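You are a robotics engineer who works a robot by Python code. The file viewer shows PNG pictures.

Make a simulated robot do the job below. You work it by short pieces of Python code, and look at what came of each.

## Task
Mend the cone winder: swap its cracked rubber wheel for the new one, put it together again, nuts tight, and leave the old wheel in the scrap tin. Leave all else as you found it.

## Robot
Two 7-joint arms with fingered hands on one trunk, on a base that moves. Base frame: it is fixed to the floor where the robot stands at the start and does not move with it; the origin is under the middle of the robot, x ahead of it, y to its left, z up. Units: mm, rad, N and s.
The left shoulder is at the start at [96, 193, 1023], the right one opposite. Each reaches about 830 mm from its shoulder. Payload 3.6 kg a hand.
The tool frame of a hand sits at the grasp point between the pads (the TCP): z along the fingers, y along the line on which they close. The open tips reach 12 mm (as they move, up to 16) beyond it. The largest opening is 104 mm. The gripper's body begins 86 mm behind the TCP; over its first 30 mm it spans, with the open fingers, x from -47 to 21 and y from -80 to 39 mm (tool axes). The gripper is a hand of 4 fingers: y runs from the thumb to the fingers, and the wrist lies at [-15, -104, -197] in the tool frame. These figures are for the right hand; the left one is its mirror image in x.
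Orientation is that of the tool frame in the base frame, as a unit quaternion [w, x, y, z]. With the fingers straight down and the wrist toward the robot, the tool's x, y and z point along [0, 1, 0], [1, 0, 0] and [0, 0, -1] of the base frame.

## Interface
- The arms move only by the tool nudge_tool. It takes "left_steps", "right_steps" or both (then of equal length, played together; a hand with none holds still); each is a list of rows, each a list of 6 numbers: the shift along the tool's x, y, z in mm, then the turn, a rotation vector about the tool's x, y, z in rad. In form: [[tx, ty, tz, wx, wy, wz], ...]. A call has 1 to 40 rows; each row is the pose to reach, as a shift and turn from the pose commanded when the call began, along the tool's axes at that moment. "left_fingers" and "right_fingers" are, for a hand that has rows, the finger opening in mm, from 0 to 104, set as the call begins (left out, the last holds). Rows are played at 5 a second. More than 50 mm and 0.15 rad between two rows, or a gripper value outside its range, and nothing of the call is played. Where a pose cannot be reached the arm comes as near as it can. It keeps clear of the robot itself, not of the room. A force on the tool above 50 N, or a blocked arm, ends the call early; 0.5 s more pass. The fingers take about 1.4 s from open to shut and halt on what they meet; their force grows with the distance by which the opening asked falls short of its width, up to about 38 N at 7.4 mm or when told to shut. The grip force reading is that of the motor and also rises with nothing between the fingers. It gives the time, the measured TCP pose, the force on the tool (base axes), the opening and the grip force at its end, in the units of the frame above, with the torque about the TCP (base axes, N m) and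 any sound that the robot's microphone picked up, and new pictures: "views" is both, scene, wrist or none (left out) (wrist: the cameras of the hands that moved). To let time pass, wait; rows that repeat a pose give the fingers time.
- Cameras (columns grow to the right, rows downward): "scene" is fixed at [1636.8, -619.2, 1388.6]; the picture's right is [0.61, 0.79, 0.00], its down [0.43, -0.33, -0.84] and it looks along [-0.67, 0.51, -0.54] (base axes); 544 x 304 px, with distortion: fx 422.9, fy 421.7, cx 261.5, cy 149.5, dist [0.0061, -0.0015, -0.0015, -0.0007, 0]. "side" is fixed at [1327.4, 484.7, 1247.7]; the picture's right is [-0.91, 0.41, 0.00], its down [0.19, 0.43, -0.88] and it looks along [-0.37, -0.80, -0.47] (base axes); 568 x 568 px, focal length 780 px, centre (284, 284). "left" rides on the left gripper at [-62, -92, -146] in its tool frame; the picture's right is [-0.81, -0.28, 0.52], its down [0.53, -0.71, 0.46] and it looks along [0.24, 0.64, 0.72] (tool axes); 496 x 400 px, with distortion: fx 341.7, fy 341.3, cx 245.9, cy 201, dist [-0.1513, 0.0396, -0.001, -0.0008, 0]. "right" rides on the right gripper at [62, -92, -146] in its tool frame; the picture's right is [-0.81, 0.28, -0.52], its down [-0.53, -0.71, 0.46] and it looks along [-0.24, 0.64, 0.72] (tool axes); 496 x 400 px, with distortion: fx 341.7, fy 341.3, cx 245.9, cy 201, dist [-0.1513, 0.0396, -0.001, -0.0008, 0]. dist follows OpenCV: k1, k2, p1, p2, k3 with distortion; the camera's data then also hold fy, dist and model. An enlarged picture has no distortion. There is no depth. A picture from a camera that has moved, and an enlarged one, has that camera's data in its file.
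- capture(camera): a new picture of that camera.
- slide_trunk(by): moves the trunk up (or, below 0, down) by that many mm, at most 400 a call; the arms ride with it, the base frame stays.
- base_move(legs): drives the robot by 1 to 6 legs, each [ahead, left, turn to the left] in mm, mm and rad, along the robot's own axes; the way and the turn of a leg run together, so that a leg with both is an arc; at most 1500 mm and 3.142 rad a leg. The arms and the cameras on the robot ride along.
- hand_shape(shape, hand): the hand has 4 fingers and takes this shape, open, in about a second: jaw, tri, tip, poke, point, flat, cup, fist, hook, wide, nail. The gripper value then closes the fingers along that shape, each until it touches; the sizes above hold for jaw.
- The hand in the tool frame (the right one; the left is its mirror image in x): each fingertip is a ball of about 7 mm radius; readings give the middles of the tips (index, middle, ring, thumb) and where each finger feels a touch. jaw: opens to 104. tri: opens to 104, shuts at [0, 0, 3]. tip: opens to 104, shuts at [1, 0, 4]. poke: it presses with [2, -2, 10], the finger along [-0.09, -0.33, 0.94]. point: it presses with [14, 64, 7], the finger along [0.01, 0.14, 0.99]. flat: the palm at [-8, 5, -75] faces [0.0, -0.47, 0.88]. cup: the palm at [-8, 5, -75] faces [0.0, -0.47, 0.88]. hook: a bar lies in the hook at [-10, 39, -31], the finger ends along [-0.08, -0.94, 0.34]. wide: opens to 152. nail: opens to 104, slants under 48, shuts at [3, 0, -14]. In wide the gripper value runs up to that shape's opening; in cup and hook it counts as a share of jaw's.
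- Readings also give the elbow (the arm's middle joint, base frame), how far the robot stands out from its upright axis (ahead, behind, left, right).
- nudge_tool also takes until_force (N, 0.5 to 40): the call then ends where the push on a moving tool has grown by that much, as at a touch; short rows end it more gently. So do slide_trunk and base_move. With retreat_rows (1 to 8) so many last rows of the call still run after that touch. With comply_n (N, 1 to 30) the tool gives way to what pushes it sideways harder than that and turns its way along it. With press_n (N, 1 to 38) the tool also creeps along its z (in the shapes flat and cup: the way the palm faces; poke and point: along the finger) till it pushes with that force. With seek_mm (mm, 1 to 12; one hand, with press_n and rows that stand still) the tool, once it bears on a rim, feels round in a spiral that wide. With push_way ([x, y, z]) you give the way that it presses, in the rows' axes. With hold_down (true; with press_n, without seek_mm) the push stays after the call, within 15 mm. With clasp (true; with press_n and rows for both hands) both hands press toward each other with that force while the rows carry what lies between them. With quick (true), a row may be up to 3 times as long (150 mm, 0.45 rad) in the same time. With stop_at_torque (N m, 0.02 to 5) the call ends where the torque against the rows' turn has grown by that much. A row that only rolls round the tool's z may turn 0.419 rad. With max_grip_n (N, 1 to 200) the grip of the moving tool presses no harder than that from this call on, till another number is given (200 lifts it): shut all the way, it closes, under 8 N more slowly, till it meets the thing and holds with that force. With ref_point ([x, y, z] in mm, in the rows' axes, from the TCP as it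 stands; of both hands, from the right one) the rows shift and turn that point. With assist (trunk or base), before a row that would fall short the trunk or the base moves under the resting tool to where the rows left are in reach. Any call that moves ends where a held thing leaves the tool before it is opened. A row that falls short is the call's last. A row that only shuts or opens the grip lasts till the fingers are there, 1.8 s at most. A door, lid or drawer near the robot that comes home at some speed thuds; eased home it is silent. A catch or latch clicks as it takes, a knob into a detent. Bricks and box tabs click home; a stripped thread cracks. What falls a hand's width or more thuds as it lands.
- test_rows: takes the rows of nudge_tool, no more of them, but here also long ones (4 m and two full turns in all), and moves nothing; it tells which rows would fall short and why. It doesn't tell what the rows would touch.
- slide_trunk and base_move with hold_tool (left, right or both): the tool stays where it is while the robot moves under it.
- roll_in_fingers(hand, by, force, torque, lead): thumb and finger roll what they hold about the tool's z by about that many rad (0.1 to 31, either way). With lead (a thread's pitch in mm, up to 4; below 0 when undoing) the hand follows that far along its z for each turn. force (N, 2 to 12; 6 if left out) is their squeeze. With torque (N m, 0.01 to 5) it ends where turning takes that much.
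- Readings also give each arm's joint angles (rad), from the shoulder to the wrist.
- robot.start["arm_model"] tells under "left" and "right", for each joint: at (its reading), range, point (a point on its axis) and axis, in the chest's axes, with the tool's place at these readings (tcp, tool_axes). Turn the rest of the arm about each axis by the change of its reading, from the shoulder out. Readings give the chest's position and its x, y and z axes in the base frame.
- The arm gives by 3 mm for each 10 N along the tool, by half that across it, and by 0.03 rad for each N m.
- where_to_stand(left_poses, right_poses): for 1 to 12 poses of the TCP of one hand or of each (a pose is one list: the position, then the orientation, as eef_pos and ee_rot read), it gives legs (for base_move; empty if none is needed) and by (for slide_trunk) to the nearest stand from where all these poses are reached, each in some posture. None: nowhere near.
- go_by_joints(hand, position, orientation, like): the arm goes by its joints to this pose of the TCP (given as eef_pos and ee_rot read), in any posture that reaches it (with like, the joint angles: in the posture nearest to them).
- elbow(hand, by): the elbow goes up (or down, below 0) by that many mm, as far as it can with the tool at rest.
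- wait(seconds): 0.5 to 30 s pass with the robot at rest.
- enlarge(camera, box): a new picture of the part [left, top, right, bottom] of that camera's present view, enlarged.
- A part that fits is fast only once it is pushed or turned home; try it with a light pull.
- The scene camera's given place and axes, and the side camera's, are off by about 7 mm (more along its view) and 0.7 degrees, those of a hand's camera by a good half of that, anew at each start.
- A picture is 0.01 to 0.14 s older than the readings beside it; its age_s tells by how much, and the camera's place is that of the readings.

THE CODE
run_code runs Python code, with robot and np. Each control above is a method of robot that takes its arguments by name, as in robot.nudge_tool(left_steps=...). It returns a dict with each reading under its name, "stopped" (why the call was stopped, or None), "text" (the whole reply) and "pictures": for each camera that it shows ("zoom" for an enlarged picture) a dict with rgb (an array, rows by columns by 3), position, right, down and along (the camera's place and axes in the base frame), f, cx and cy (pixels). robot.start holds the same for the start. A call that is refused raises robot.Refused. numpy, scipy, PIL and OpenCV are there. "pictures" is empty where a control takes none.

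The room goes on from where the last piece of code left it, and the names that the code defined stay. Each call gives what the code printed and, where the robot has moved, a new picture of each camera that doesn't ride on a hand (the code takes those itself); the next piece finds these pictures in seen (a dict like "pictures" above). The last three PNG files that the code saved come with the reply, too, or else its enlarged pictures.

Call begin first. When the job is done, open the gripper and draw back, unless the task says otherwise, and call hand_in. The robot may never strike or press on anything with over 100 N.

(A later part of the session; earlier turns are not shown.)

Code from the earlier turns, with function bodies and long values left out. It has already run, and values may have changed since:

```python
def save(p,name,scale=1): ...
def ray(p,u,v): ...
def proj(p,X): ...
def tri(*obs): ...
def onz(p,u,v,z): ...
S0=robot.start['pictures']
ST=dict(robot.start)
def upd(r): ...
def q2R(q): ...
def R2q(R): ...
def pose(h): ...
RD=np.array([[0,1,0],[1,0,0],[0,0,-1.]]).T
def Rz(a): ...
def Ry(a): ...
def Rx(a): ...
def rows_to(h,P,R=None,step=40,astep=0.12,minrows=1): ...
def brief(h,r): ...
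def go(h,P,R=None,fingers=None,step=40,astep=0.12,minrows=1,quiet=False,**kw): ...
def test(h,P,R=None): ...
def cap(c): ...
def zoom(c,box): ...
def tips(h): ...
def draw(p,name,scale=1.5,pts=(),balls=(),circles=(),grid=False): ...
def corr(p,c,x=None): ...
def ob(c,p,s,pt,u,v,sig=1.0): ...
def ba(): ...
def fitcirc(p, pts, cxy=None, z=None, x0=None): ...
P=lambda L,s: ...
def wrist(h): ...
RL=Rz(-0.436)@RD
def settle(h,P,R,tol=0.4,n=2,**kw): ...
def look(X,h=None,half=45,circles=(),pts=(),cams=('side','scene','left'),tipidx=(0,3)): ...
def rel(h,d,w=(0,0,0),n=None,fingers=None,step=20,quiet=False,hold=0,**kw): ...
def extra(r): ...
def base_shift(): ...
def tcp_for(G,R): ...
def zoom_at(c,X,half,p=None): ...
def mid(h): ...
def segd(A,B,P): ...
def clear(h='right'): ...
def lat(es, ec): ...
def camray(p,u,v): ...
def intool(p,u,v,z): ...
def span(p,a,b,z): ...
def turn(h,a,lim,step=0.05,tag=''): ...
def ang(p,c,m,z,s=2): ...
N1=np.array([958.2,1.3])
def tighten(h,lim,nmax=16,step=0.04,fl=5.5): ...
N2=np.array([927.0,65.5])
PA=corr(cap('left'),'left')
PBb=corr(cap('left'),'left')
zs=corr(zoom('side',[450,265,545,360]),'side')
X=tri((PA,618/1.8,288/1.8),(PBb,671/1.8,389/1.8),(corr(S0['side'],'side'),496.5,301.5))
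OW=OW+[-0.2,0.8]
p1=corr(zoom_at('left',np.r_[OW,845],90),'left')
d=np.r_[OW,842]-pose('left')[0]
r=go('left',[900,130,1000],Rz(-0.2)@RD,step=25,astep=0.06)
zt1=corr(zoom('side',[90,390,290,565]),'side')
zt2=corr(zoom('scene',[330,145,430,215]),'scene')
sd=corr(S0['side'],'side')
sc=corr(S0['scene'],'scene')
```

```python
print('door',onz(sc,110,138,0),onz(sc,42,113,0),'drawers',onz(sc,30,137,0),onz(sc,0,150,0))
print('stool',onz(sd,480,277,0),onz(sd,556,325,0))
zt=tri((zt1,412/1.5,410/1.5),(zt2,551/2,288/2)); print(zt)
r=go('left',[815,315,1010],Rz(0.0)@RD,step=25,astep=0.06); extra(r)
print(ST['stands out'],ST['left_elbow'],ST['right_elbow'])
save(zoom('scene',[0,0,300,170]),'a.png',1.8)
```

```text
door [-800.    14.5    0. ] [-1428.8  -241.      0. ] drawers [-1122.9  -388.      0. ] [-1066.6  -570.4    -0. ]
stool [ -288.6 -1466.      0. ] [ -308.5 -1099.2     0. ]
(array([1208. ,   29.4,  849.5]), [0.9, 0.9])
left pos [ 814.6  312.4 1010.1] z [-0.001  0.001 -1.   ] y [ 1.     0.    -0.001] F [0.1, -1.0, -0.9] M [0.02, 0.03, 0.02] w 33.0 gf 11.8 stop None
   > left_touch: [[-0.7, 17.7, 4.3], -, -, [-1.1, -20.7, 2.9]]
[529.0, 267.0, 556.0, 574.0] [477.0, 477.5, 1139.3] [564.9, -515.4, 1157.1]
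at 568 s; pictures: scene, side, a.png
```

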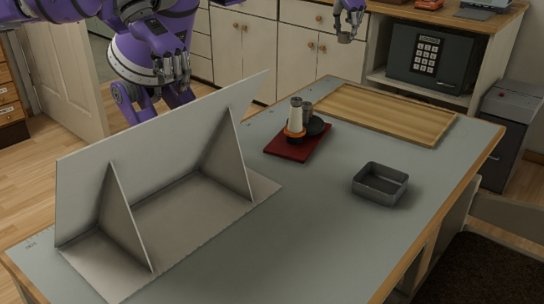

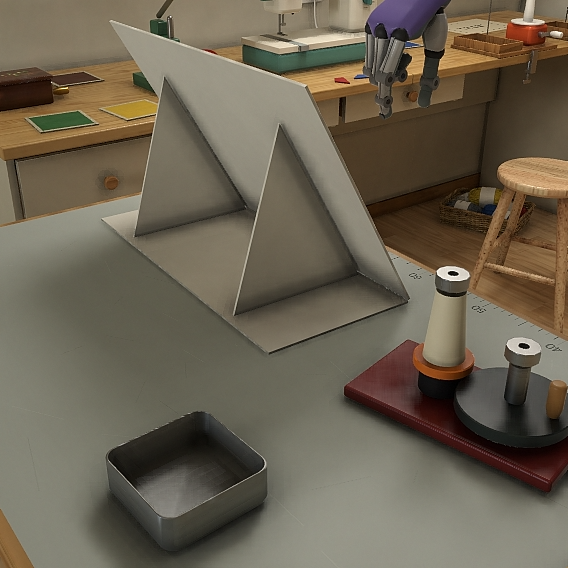

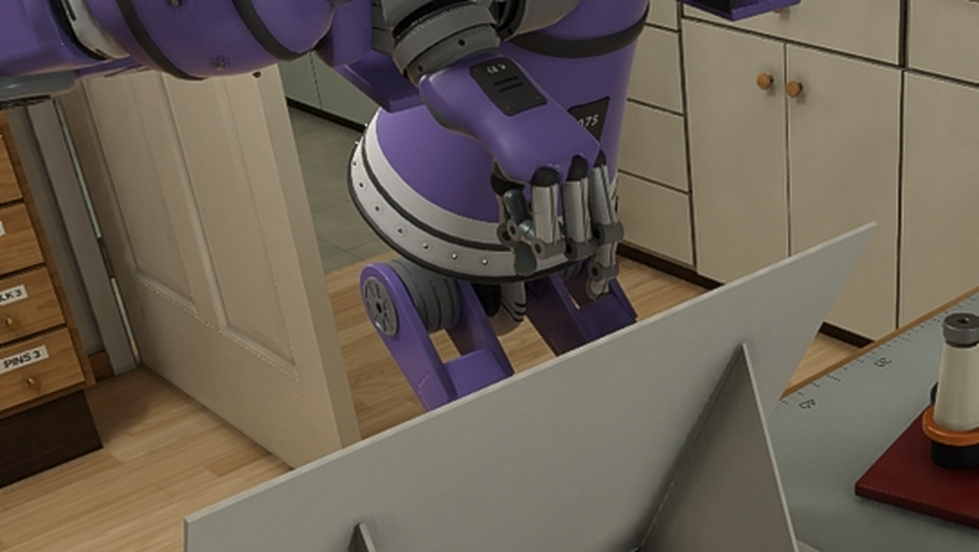

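```python
r=upd(robot.base_move(legs=[[0,0,-0.42],[60,0,0]])); brief('left',r); extra(r); print(r['robot x, y, heading'],r['right_eef_pos'])
TC=np.array([1208.5,28.0]); RB=Rz(-0.5)@RD
test('left',np.r_[TC,930],RB); test('left',np.r_[TC,843],RB)
```

```text
left pos [ 980.6   98.2 1011.1] z [-0.001  0.004 -1.   ] y [ 0.915 -0.404 -0.002] F [0.3, 0.2, -0.6] M [-0.03, -0.01, 0.01] w 33.0 gf 11.6 stop None
   > left_touch: [[-0.7, 18.3, 3.4], -, -, [-0.7, -21.2, 3.6]]
[456.0, -49.8, -0.21] [780.1, -438.1, 1022.0]
every row is in reach
left fingertips at the last pose, as now bent (base frame): [[1226.0, 17.0, 925.0], [1210.0, 37.0, 987.0], [1216.0, 52.0, 995.0], [1184.0, 40.0, 926.0]]
every row is in reach
left fingertips at the last pose, as now bent (base frame): [[1226.0, 17.0, 838.0], [1210.0, 37.0, 900.0], [1216.0, 52.0, 908.0], [1184.0, 40.0, 839.0]]
at 570 s; pictures: scene, side
```

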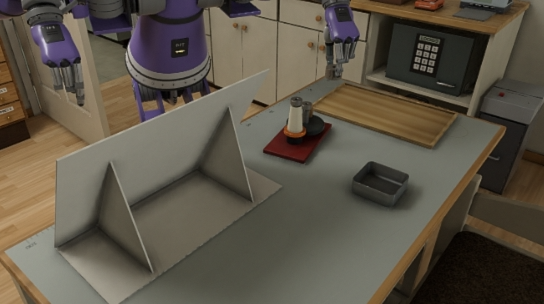

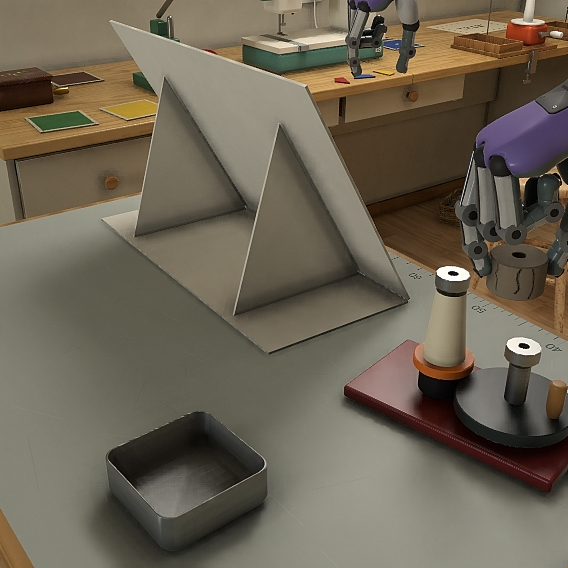

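```python
def clearL():
    W=wrist('left').astype(float); E=np.array(ST['left_elbow'])
    print('wrist',W,'elbow',E,'nut1 %.0f t%.2f'%segd(W,E,np.r_[N1,950]),'nut2 %.0f t%.2f'%segd(W,E,np.r_[N2,907]))
r=go('left',np.r_[TC,985],RB,step=20,astep=0.05); clearL()
r=rel('left',np.r_[TC,895]-pose('left')[0],step=10,until_force=4); clearL()
L=look(np.r_[TC,860],'left',half=80,circles=[(np.r_[TC,821],20),(np.r_[TC,850],45)],cams=('side','scene','left'))
```

```text
left pos [1208.9   28.3  984.2] z [-0.003  0.005 -1.   ] y [ 0.877 -0.48  -0.005] F [-1.0, -0.1, 0.2] M [0.01, -0.05, -0.02] w 33.0 gf 12.2 stop None
wrist [1125.   90. 1182.] elbow [ 866.3  212.  1130.8] nut1 258 t0.52 nut2 264 t0.74
left pos [1206.3   27.6  896.1] z [-0.001  0.006 -1.   ] y [ 0.878 -0.478 -0.004] F [-0.6, 0.3, -0.1] M [-0.02, 0.0, 0.01] w 33.0 gf 11.9 stop None
   > left_touch: [[-1.0, 18.7, 4.5], -, -, [-1.4, -19.8, 2.7]]
wrist [1122.   89. 1094.] elbow [ 862.7  217.9 1087. ] nut1 207 t0.38 nut2 212 t0.58
at 577 s; pictures: scene, side, a.png, b.png, c.png
```

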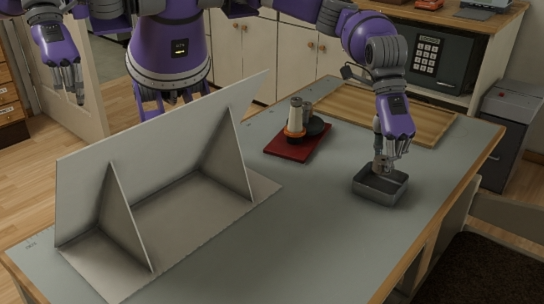

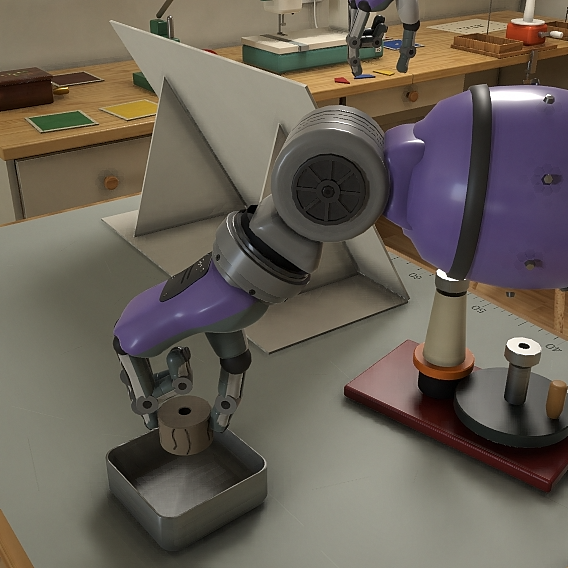

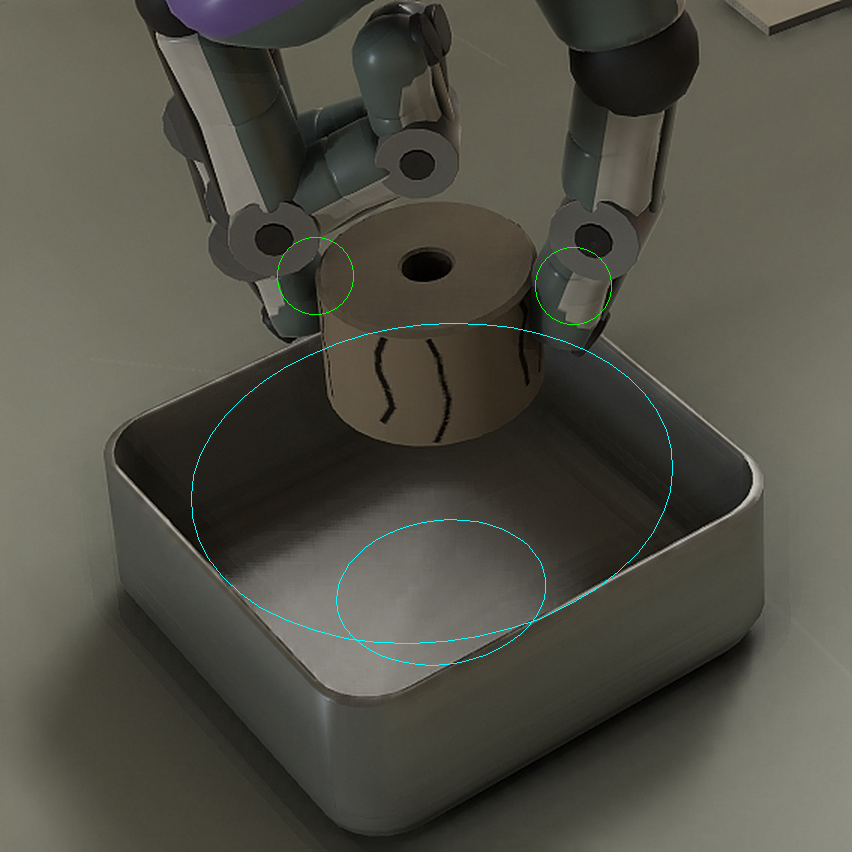

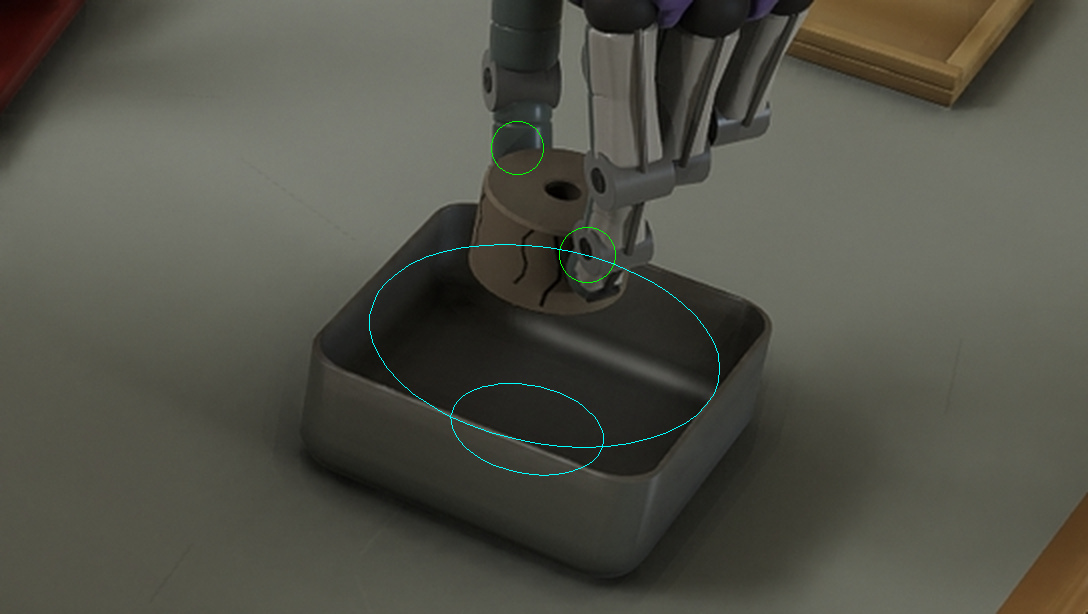

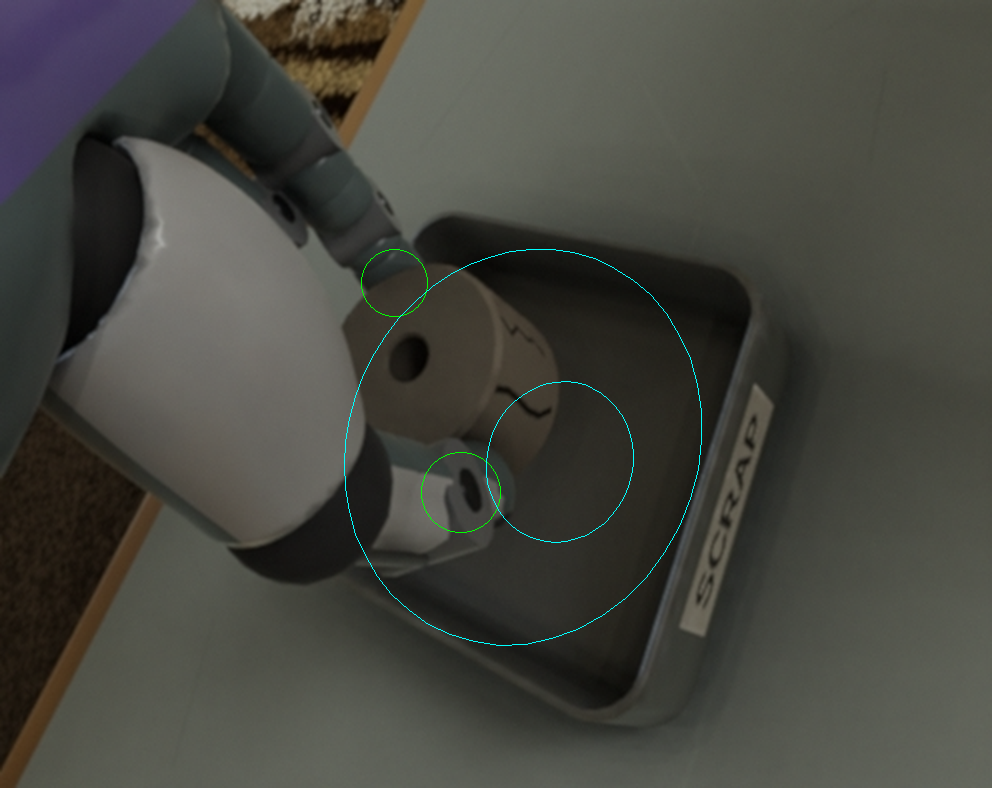

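```python
r=rel('left',[0.5,0,-35],step=6,until_force=2.5); clearL()
if not r['stopped']: r=rel('left',[0,0,-24],n=16,until_force=2); clearL()
L=look(np.r_[TC,845],'left',half=65,circles=[(np.r_[TC,821],20),(np.r_[TC,847],20)],cams=('side','scene','left'))
```

```text
left pos [1209.2   28.7  859.5] z [-0.001  0.006 -1.   ] y [ 0.878 -0.478 -0.004] F [0.4, 0.1, -1.2] M [-0.01, 0.01, -0.03] w 30.6 gf 11.9 stop None
   > left_touch: [[-0.8, 18.1, 4.4], -, -, [-0.3, -21.4, 3.0]]
wrist [1125.   90. 1057.] elbow [ 861.   212.1 1071.5] nut1 188 t0.37 nut2 190 t0.56
left pos [1208.7   27.4  844.7] z [-0.001  0.006 -1.   ] y [ 0.878 -0.478 -0.004] F [0.7, -0.1, 0.0] M [-0.04, -0.02, -0.01] w 31.3 gf 12.6 stop stopped in row 12 (left hand): the force on the tool changed by as much as was asked; the commanded pose now lies on the row's line, as far along as the tool got
   > left_touch: [[0.1, 17.8, 4.4], -, -, [-0.7, -20.5, 2.9]]
   > stopped in row 12 (left hand): the force on the tool changed by as much as was asked; the commanded pose now lies on the row's line, as far along as the tool got
wrist [1125.   89. 1042.] elbow [ 861.3  206.8 1066.7] nut1 180 t0.37 nut2 181 t0.55
at 582 s; pictures: scene, side, a.png, b.png, c.png
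```

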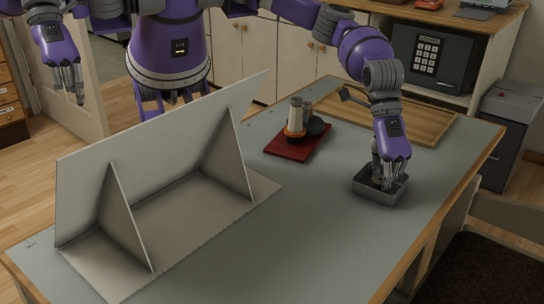

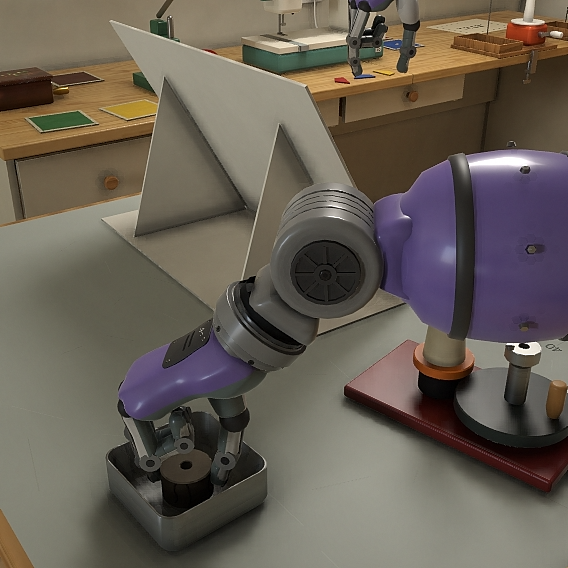

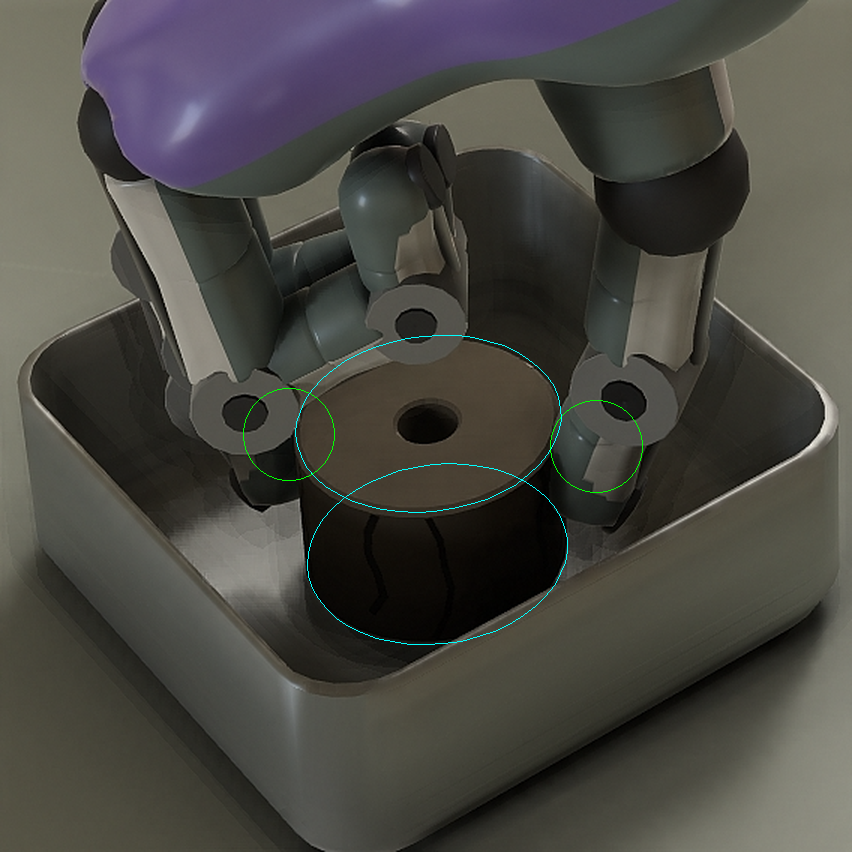

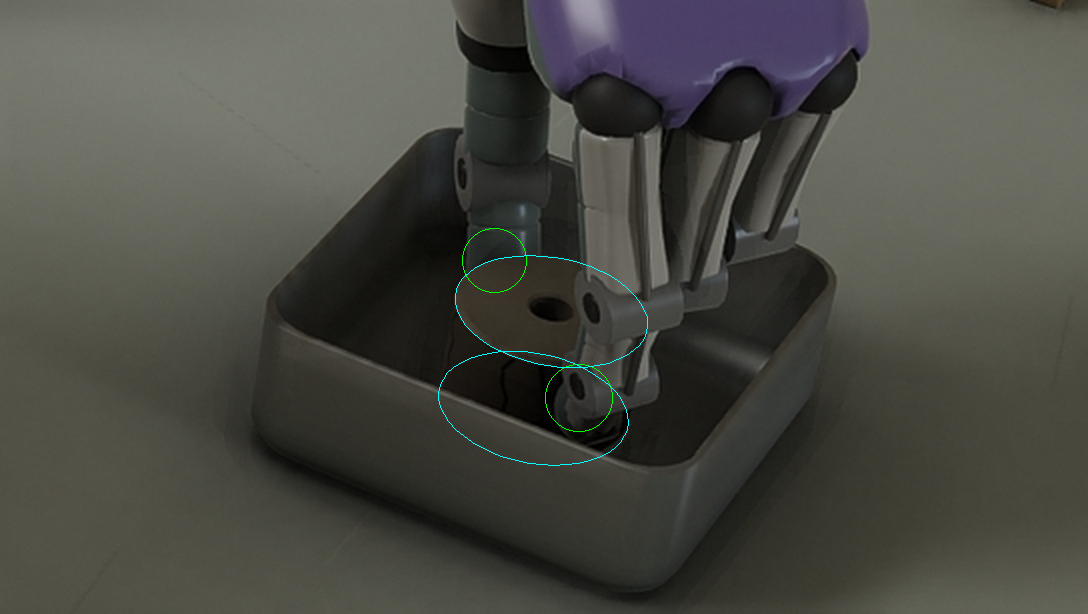

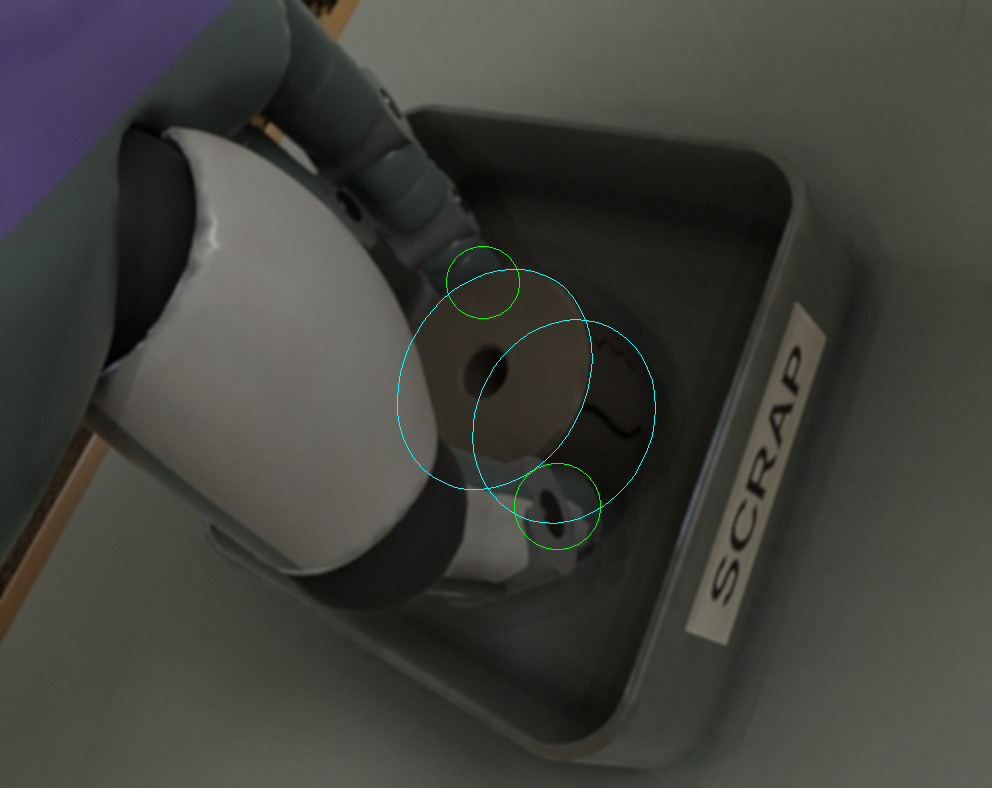

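```python
r=rel('left',[0,0,0],fingers=48,hold=3)
r=rel('left',[0,0,50],step=8,until_force=3)
r=go('left',np.r_[TC,1010],RB,step=25)
r=go('left',[985,170,1040],RB,step=30,fingers=104,max_grip_n=200)
r=upd(robot.base_move(legs=[[-260,0,0]])); print(r['stopped'],r['robot x, y, heading'],r['left_eef_pos'],r['right_eef_pos'])
r=rel('right',[0,0,0],fingers=104,hold=2,quiet=True)
r=upd(robot.wait(seconds=2)); extra(r)
zf=corr(zoom('side',[335,245,568,500]),'side'); draw(zf,'a.png',1.6,circles=[(np.r_[N1,950.2],14.5),(np.r_[N1,866.5],27)])
draw(corr(zoom('scene',[230,70,480,220]),'scene'),'b.png',2)
draw(corr(zoom('side',[90,390,290,565]),'side'),'c.png',1.2);
```

```text
left pos [1207.8   27.4  845.5] z [-0.001  0.006 -1.   ] y [ 0.878 -0.478 -0.004] F [-0.1, 0.3, 0.6] M [0.03, 0.02, -0.03] w 47.5 gf 0.0 stop None
   > left_mean force: [0.22, 0.09, 0.23]
   > right_mean force: [0.04, -0.1, 0.22]
left pos [1207.9   26.5  897.2] z [-0.001  0.006 -1.   ] y [ 0.878 -0.478 -0.004] F [-1.1, -0.5, -0.5] M [0.01, -0.01, 0.0] w 47.5 gf 0.1 stop None
left pos [1206.3   31.2 1007.7] z [-0.004 -0.009 -1.   ] y [ 0.88  -0.476  0.001] F [0.0, -0.3, 0.0] M [0.0, 0.0, 0.02] w 47.5 gf 0.0 stop None
left pos [ 987.1  169.6 1039.6] z [ 0.008  0.002 -1.   ] y [ 0.874 -0.486  0.006] F [0.6, 0.0, 0.2] M [-0.01, 0.02, 0.0] w 103.7 gf 0.0 stop None
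None [199.6, 4.3, -0.203] [733.5, 226.8, 1038.6] [527.6, -381.5, 1021.9]
   > left_mean force: [-0.25, 0.07, 0.03]
   > right_mean force: [0.05, 0.14, 0.21]
at 603 s; pictures: scene, side, a.png, b.png, c.png
```

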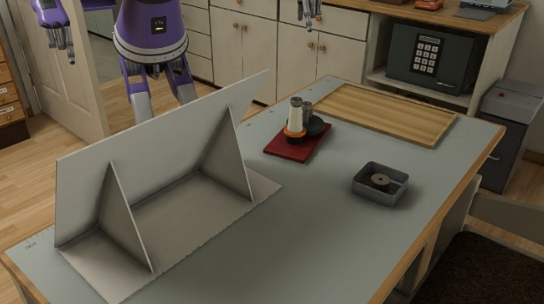

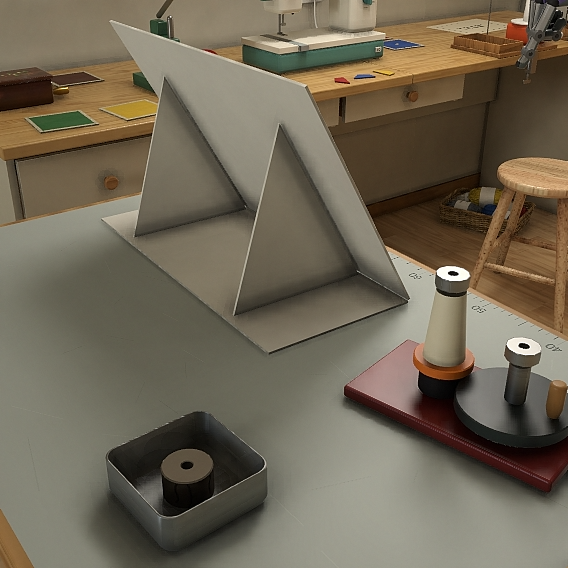

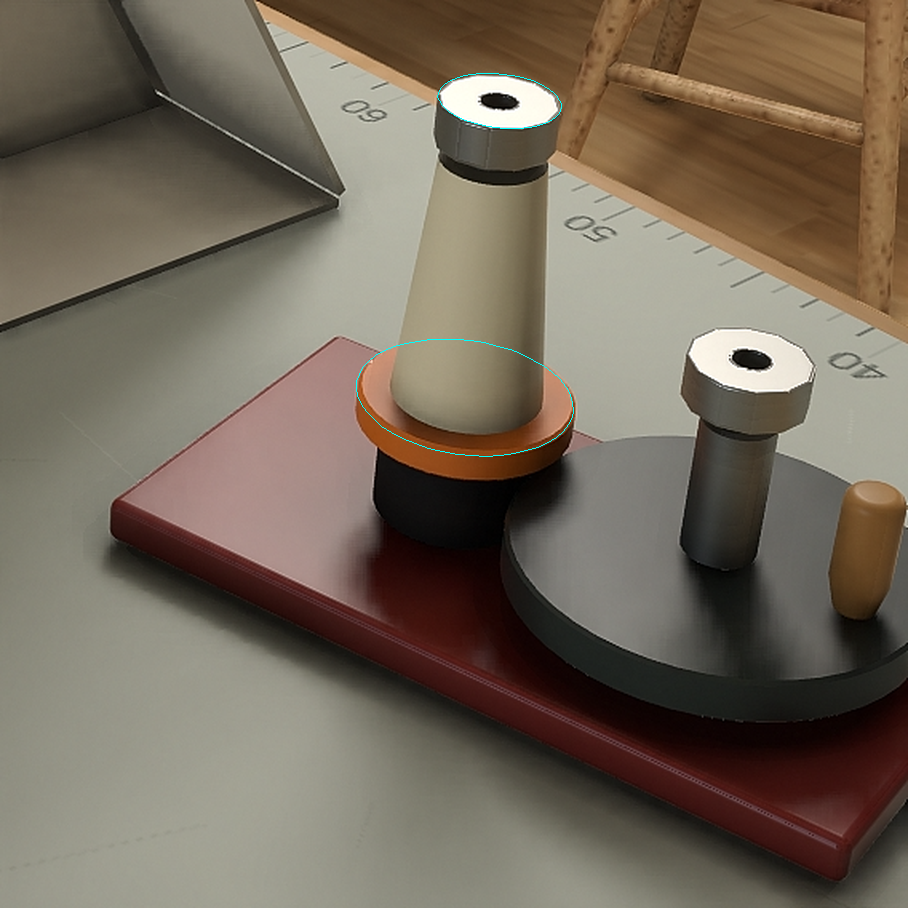

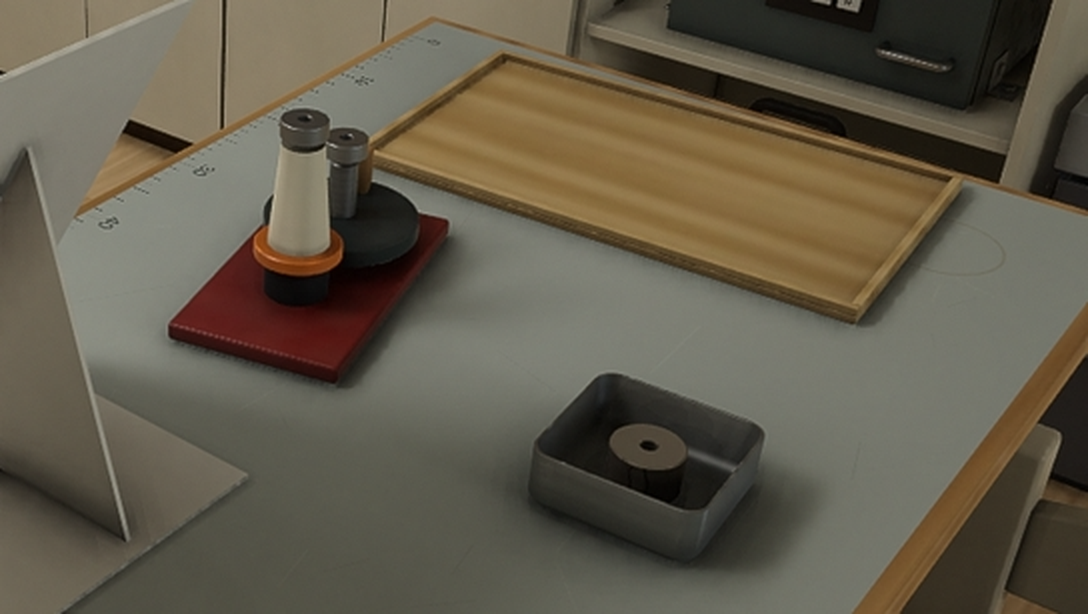

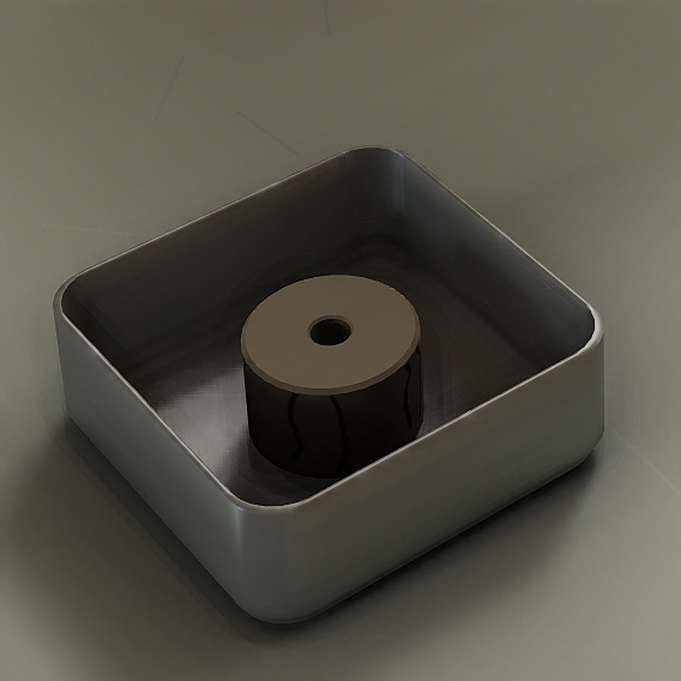

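Request:
hand_in()

```text
Handed in.
```

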